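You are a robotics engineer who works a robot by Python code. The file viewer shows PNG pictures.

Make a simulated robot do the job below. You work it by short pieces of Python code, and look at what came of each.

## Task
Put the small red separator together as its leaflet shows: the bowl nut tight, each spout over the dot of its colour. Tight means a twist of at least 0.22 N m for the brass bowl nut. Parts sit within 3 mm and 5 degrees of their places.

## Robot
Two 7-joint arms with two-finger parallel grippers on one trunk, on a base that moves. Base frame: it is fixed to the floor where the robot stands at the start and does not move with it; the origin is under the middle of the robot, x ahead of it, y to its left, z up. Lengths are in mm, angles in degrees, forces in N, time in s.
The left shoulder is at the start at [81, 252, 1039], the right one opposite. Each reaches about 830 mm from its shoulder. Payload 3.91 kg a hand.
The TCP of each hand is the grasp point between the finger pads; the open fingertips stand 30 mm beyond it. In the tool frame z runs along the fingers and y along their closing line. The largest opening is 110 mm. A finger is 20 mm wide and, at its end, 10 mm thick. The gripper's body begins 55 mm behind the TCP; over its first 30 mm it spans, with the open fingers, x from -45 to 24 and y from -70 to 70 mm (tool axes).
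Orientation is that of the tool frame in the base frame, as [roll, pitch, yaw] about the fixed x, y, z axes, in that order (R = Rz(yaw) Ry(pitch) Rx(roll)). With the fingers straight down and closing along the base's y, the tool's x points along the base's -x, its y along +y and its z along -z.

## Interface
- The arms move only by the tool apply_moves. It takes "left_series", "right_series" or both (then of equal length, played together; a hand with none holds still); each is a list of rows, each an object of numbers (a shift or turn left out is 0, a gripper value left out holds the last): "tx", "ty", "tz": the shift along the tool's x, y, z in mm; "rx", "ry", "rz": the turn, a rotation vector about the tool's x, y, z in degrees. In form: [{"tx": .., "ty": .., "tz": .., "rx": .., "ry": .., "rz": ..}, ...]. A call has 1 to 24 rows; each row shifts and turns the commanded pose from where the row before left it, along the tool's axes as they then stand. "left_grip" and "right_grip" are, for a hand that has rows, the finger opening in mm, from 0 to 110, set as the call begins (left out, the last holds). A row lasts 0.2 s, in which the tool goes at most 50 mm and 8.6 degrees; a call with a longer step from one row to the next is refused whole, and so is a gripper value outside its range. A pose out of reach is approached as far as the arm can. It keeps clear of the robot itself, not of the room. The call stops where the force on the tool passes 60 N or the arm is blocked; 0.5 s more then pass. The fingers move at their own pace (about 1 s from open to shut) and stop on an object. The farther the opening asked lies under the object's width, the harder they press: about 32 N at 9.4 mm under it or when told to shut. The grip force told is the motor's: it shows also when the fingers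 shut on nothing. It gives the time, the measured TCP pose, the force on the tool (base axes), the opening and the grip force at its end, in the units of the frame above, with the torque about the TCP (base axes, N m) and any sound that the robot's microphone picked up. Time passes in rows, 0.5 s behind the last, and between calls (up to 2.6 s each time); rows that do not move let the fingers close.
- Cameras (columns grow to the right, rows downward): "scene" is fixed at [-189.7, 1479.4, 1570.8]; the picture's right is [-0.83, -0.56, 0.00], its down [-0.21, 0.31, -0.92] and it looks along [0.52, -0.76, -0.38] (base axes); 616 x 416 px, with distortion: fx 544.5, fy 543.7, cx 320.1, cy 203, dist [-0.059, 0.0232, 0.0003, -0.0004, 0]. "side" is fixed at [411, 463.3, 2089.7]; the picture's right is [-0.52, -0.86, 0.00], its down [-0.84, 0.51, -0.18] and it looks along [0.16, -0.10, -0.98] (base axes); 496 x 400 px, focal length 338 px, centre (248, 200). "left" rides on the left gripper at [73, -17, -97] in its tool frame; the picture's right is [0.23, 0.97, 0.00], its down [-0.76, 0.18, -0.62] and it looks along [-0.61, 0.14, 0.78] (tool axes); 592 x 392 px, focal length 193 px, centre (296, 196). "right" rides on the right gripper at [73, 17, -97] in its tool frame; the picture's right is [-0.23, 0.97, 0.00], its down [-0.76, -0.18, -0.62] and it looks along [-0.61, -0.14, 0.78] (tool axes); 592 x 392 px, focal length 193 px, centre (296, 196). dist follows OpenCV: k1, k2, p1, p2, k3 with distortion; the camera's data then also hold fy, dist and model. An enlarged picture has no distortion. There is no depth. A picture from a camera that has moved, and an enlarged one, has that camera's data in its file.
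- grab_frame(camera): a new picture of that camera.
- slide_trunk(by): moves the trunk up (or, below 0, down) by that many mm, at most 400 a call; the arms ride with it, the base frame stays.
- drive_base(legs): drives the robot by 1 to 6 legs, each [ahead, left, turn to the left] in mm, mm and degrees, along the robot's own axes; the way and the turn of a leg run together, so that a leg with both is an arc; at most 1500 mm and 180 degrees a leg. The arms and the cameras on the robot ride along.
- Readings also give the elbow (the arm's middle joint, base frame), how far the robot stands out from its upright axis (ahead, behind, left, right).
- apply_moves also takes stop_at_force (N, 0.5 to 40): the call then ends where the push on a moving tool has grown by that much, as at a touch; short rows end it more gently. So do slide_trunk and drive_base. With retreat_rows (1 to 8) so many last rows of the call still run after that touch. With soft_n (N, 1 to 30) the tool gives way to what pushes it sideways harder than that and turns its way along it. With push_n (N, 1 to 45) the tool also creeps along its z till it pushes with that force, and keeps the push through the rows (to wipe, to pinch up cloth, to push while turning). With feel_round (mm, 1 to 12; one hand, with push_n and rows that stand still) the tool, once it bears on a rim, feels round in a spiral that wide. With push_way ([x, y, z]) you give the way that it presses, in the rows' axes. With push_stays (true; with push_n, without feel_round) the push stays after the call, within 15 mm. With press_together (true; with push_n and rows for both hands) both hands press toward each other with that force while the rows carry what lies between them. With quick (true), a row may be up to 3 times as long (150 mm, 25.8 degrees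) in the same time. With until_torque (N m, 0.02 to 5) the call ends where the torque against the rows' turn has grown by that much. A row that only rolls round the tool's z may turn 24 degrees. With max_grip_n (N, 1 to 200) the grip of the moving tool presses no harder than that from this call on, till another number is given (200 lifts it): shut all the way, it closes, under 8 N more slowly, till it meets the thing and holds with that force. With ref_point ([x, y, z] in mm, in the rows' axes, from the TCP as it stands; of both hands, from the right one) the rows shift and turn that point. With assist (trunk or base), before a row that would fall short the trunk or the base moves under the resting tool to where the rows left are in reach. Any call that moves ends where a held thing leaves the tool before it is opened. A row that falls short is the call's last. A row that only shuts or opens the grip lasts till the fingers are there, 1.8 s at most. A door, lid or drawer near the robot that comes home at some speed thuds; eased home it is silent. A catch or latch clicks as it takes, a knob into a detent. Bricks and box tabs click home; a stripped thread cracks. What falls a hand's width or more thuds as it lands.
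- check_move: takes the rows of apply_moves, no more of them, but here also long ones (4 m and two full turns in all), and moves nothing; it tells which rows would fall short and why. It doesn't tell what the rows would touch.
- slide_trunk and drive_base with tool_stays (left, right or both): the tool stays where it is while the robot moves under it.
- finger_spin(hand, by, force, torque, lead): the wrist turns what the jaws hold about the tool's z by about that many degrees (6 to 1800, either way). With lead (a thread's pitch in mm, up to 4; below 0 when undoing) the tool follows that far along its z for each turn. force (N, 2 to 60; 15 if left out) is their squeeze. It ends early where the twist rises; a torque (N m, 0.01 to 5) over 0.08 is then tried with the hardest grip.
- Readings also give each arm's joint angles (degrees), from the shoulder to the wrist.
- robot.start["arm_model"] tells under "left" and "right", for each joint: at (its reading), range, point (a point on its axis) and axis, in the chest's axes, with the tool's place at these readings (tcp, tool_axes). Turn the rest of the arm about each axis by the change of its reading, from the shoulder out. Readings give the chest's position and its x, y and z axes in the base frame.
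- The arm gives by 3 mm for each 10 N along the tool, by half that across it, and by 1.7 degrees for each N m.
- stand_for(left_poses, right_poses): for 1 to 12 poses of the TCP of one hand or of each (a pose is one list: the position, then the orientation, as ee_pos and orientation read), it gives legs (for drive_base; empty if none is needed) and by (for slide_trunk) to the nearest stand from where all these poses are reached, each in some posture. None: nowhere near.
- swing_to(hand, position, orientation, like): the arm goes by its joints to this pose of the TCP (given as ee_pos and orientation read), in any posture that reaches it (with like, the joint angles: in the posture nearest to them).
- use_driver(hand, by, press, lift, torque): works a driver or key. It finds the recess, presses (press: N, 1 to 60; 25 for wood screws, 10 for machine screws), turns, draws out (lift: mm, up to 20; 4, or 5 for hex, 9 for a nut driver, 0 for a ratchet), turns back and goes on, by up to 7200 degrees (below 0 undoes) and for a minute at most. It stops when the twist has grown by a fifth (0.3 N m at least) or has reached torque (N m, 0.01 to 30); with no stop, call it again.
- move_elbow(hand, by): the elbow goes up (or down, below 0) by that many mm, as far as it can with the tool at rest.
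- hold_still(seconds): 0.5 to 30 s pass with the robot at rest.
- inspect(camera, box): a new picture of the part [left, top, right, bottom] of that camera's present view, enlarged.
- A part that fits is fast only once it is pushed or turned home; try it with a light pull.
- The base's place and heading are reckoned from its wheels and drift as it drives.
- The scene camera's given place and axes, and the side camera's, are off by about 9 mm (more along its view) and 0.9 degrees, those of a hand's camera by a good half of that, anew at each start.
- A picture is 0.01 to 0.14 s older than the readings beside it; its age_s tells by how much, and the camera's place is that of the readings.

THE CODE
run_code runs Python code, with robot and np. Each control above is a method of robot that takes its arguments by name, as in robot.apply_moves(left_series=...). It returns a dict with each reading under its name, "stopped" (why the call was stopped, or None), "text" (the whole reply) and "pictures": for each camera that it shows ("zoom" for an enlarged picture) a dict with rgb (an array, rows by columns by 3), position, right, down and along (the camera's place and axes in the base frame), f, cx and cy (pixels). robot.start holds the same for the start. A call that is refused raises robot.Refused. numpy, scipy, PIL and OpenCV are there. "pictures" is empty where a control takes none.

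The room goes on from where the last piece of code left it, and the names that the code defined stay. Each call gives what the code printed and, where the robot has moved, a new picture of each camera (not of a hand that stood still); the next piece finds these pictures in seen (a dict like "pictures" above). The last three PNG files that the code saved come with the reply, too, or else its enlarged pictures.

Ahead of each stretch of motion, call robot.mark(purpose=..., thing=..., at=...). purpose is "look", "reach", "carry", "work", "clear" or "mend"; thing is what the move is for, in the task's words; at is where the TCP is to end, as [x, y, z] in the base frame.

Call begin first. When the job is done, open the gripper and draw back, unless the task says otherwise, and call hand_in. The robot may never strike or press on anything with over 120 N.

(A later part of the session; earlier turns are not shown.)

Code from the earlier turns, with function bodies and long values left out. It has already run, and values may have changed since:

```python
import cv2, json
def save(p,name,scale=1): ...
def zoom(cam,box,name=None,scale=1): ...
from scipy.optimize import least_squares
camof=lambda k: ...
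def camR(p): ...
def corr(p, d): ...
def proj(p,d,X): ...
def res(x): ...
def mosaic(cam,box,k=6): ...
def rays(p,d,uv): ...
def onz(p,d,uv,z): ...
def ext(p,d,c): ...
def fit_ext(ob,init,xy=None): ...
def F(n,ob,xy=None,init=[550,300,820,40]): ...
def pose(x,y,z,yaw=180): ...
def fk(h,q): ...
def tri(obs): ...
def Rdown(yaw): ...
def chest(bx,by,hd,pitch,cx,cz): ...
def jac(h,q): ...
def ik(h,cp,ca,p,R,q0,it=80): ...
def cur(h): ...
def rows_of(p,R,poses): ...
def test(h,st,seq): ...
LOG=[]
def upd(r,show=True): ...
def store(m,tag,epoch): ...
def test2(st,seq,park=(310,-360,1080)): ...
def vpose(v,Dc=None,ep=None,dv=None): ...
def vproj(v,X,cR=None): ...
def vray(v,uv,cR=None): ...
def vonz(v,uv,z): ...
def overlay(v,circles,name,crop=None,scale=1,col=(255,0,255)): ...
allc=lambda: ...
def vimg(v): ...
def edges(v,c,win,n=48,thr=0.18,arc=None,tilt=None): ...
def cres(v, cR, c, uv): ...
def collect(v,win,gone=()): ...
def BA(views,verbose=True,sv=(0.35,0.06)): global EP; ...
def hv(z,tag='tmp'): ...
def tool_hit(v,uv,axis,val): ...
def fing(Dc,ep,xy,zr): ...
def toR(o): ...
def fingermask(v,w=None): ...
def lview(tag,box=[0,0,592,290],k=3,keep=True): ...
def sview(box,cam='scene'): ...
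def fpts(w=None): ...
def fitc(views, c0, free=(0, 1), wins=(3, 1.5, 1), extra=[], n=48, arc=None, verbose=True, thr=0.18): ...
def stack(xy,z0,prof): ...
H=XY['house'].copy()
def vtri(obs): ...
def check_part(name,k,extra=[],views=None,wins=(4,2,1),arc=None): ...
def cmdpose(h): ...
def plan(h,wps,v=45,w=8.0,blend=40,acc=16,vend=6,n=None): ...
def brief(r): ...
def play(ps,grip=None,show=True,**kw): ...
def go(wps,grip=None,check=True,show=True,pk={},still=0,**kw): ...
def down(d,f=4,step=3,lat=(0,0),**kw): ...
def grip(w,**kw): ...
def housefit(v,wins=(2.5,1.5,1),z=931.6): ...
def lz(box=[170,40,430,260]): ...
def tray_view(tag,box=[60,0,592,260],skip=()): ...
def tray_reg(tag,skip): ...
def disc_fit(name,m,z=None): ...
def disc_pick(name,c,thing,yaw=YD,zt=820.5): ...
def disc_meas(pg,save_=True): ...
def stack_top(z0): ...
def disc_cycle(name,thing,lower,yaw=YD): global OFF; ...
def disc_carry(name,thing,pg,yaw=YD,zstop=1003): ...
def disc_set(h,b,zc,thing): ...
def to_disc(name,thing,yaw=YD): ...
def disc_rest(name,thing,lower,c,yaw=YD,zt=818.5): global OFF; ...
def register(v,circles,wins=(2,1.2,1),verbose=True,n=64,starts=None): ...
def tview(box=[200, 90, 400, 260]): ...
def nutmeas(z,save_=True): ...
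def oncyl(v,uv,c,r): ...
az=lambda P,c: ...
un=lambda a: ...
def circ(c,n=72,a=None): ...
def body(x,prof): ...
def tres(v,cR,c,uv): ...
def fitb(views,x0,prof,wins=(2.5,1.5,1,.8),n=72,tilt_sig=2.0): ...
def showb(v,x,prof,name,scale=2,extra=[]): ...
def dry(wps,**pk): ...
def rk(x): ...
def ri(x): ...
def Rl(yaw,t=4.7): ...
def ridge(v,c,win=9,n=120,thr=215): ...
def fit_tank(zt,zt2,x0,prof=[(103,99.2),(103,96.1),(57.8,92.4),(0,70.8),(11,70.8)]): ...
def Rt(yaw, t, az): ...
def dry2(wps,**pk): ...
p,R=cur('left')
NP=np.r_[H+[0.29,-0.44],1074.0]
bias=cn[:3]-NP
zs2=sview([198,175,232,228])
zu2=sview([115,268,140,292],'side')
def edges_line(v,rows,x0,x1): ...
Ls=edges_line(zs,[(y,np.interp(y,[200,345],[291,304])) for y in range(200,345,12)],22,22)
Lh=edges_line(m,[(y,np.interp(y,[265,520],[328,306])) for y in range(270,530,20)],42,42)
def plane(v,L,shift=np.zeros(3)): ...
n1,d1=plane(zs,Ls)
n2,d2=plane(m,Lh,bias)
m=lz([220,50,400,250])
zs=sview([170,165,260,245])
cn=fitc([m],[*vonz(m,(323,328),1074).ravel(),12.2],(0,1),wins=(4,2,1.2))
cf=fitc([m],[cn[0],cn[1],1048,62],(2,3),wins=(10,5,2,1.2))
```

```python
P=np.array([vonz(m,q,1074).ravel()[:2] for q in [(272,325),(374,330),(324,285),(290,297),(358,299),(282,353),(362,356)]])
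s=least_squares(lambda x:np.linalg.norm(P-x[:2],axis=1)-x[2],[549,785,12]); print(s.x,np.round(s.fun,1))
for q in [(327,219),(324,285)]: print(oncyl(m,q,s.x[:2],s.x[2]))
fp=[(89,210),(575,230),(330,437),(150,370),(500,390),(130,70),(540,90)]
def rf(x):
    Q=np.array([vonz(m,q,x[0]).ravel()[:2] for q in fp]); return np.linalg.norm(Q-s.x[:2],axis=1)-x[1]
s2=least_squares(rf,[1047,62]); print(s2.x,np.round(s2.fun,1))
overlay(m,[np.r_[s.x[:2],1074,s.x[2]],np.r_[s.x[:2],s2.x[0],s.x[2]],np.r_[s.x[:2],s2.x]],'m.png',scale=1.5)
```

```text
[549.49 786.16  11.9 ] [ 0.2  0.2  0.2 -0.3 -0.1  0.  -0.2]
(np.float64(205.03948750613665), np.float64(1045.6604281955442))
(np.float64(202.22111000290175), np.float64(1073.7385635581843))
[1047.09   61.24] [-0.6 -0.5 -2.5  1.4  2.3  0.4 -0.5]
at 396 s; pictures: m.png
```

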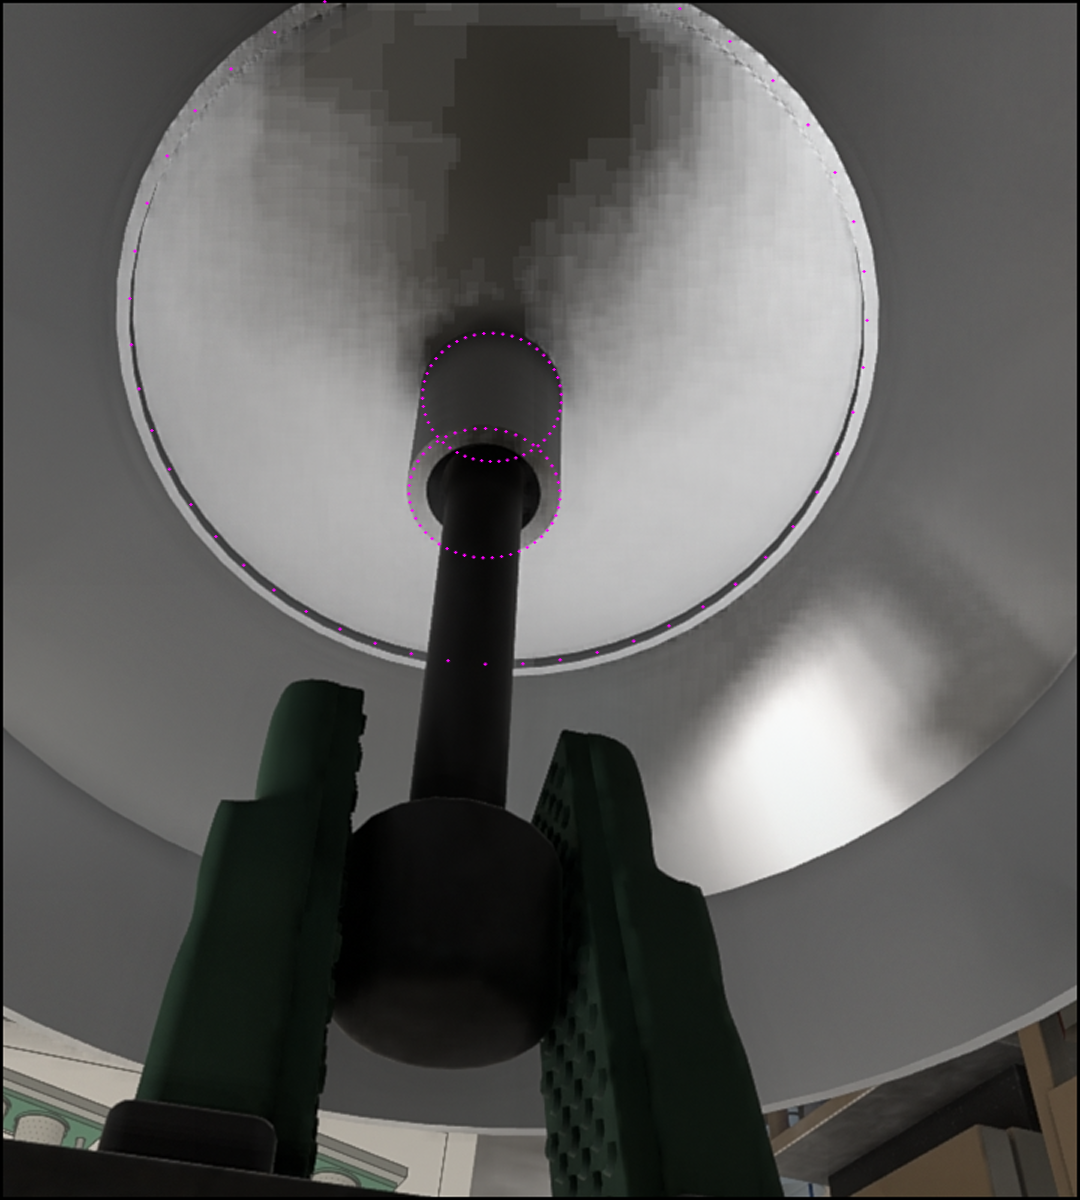

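```python
p0,R0=cmdpose('left')
robot.mark(purpose="clear",thing="black plug",at=[520.0,500.0,1190.0])
W=[(p0-R0[:,2]*88,R0,15),((520,620,1235),Rt(185,14,5),50),((520,500,1190),Rt(180,12,0))]
dry2(W)
r=grip(56)
r=go(W,pk=dict(v=40,acc=10))
zs=sview([140,165,300,290]); zs2=sview([160,255,295,390]); zu=sview([75,230,195,335],'side')
save(zs['rgb'],'zs.png'); save(zs2['rgb'],'zs2.png'); save(zu['rgb'],'zu.png')
```

```text
every row is in reach 
t 396.9 | p [ 545.  783. 1158.] o [-179.8   15.8 -170.2] err [-2.44 -1.78 -0.  ] [-0.22  0.16 -0.25] F [-1.  -0.2  0. ] M [ 0.04 -0.03  0.01] w 55.4 gf 0.0 q [ 93. 108. -67.  87.  92. -88.   2.]
    {'left_mean force': [-0.31, -0.11, 0.06]}
t 399.9 | p [ 517.6  496.6 1189.6] o [-180.    11.8  180. ] err [-2.4 -3.4 -0.4] [-0.   0.2 -0. ] F [-0.1  0.5  0.6] M [ 0.02 -0.01  0.01] w 55.4 gf 0.2 q [  89.   95.  -48.  130.  100. -103.   47.]
at 400 s; pictures: scene, left, side, zs.png, zs2.png, zu.png
```

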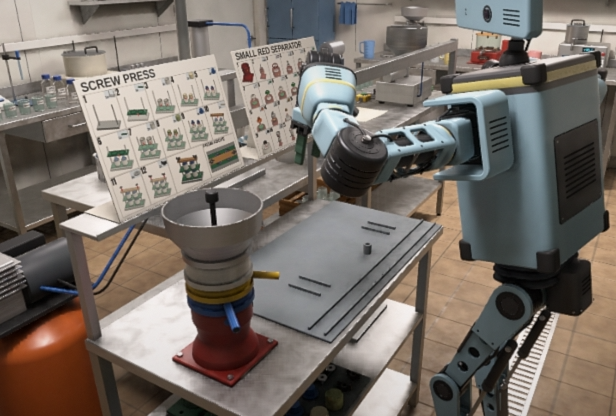

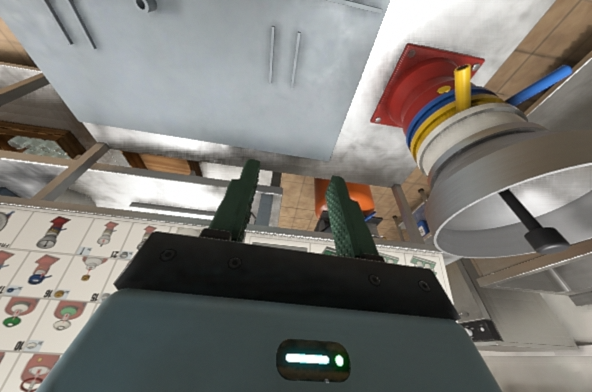

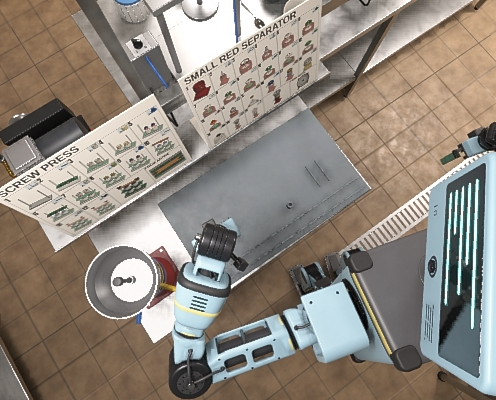

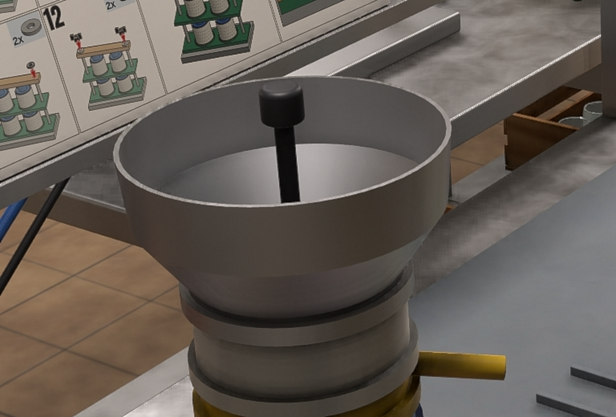

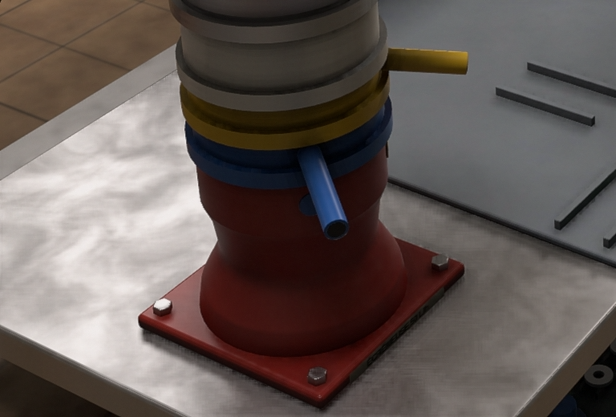

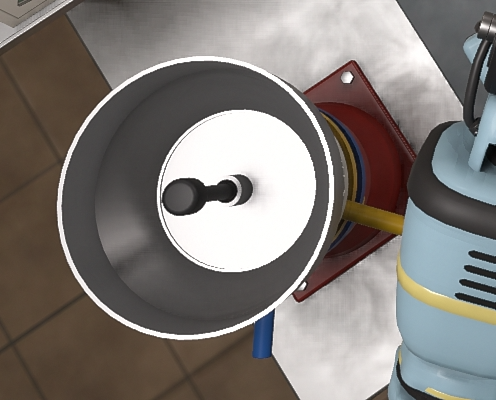

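```python
a=sview([195,180,230,215]); b=sview([105,268,140,294],'side')
mh=lz([400,40,592,270])
zb=sview([210,285,255,340]); zy=sview([240,260,290,300])
from PIL import Image as I_
def cat(ims):
    h=max(i.shape[0] for i in ims); return np.concatenate([np.pad(i,((0,h-i.shape[0]),(0,0),(0,0))) for i in ims],1)
save(cat([a['rgb'],b['rgb']]),'ab.png'); save(cat([zb['rgb'],zy['rgb']]),'by.png'); save(mh['rgb'],'m.png')
zt=sview([145,175,285,295]); zt2=sview([75,225,185,335],'side')
xt_=fit_tank(zt,zt2,np.r_[H+[0,-.4],1034,0,0])
```

```text
tank off [ 0.29 -0.41] z 1034.2 tilt [ 0.03 -0.03] n 338 118 med 0.20 ridge med 0.13
at 400 s; pictures: ab.png, by.png, m.png
```

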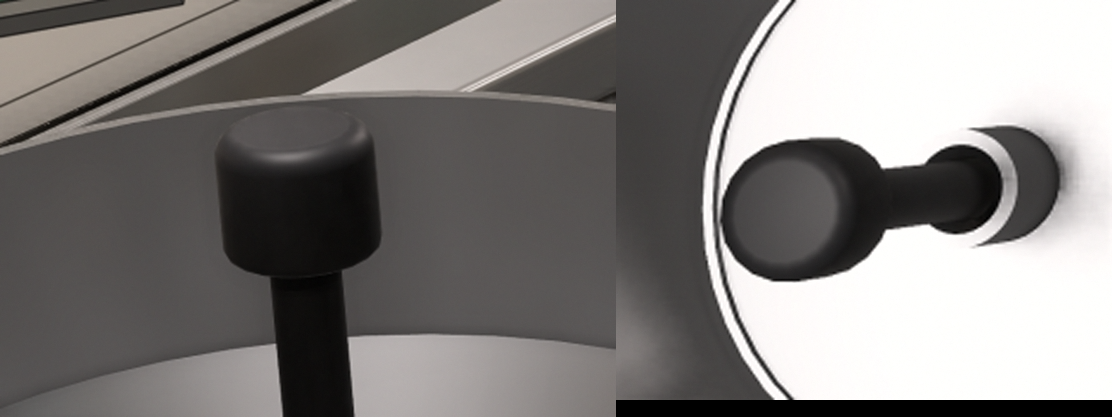

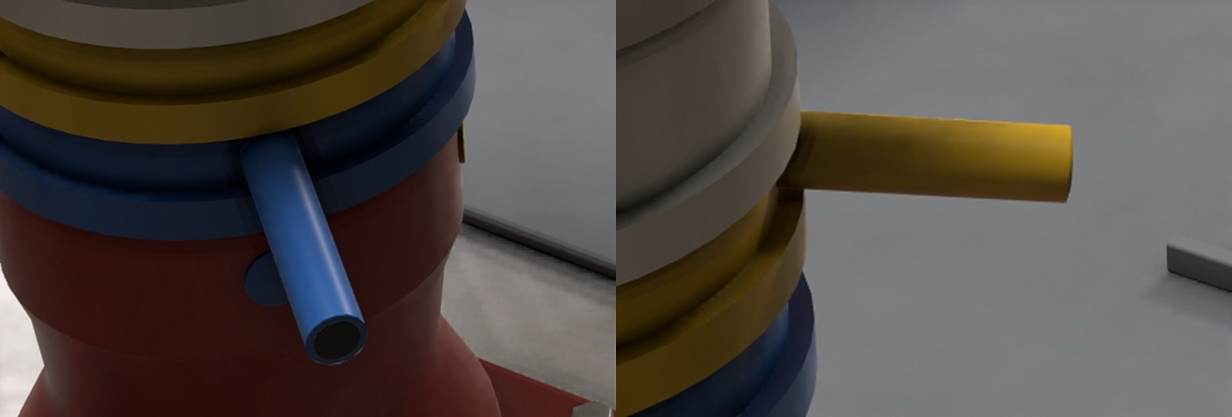

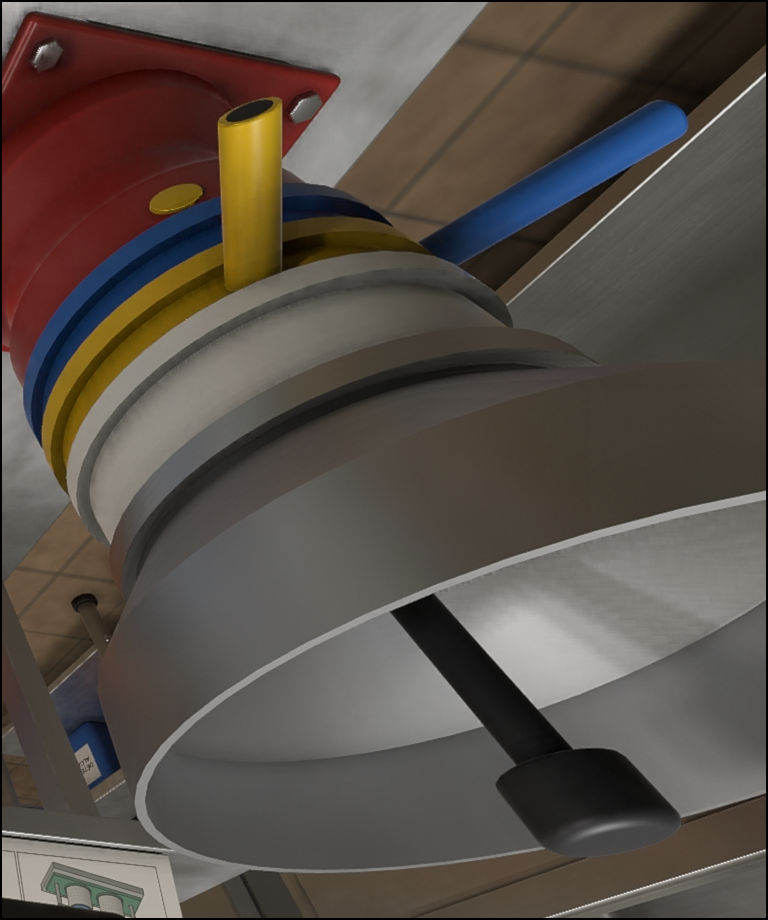

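```python
k=vtri([(a,(293,134)),(b,(785-616,213))]); print('knob top',k[:2]-H,k[2])
brg=lambda P:np.degrees(np.arctan2(P[1]-H[1],P[0]-H[0]))%360
bt=vtri([(zb,(336,340)),(zu,(262,357))]); print('blue tip',bt,brg(bt),np.linalg.norm(bt[:2]-H),'dot',oncyl(zb,(272,279),H,67))
yt=vtri([(zy,(1068-616,164)),(mh,(250,110))]); print('yellow tip',yt,brg(yt),np.linalg.norm(yt[:2]-H),'dot',oncyl(mh,(176,198),H,67.5), 'tip hand only',oncyl(mh,(250,110),H,125))
lf=sview([175,15,335,150],'side'); lf2=sview([235,55,335,140],'side')
save(cv2.resize(lf['rgb'],None,fx=2,fy=2,interpolation=cv2.INTER_CUBIC),'lf.png'); save(cv2.resize(lf2['rgb'],None,fx=2,fy=2,interpolation=cv2.INTER_CUBIC),'lf2.png')
print([ (k_,v_) for l in LOG for k_,v_ in l.items() if 'sound' in k_.lower() or 'heard' in k_.lower()])
```

```text
knob top [-0.04 -0.04] 1168.3801751203441
blue tip [427.75 864.85 936.15] 146.4520778634249 142.89417421180698 dot (np.float64(144.8267584858419), np.float64(905.3918337234109))
yellow tip [455.16 700.06 966.1 ] 223.1092635909452 125.58386758548038 dot (np.float64(221.99988995006584), np.float64(906.8407318745365)) tip hand only (np.float64(222.83533676628235), np.float64(964.7914653504874))
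[]
at 400 s; pictures: lf.png, lf2.png
```

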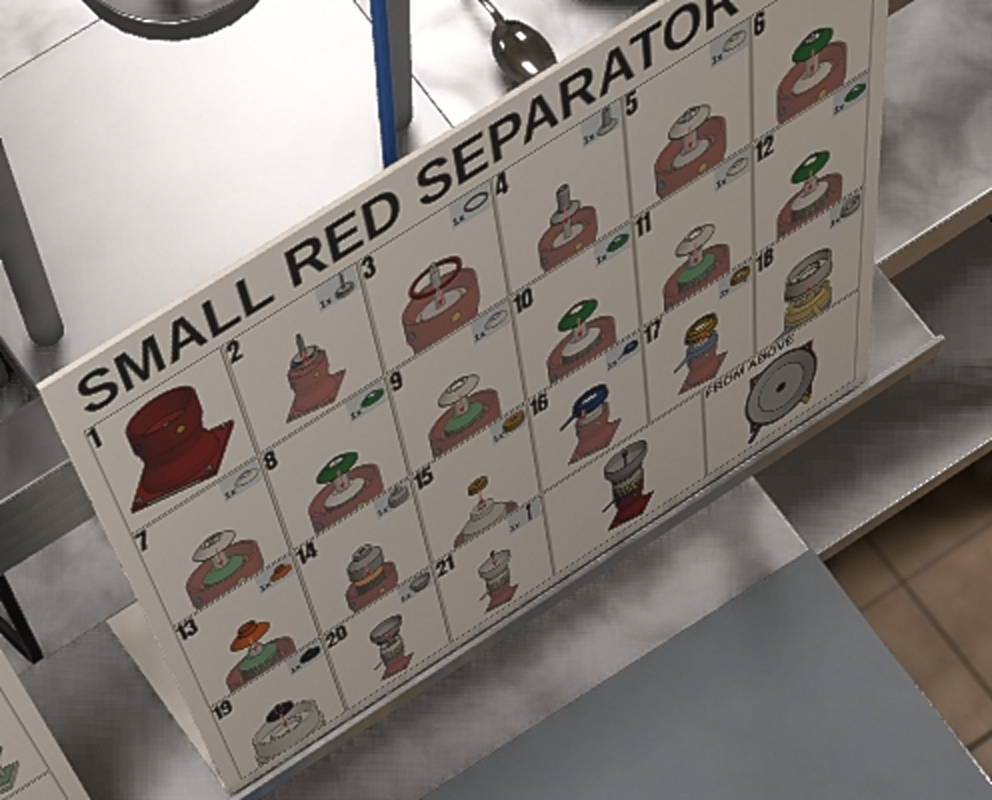

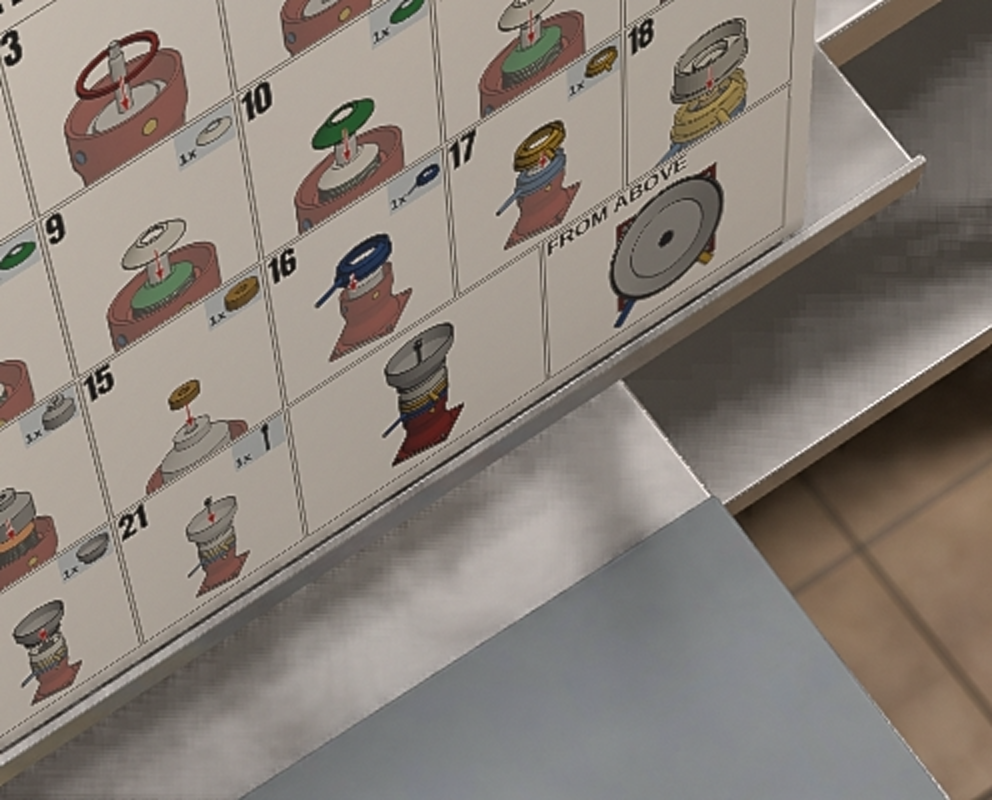

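Request:
hand_in()

```text
Handed in.
```

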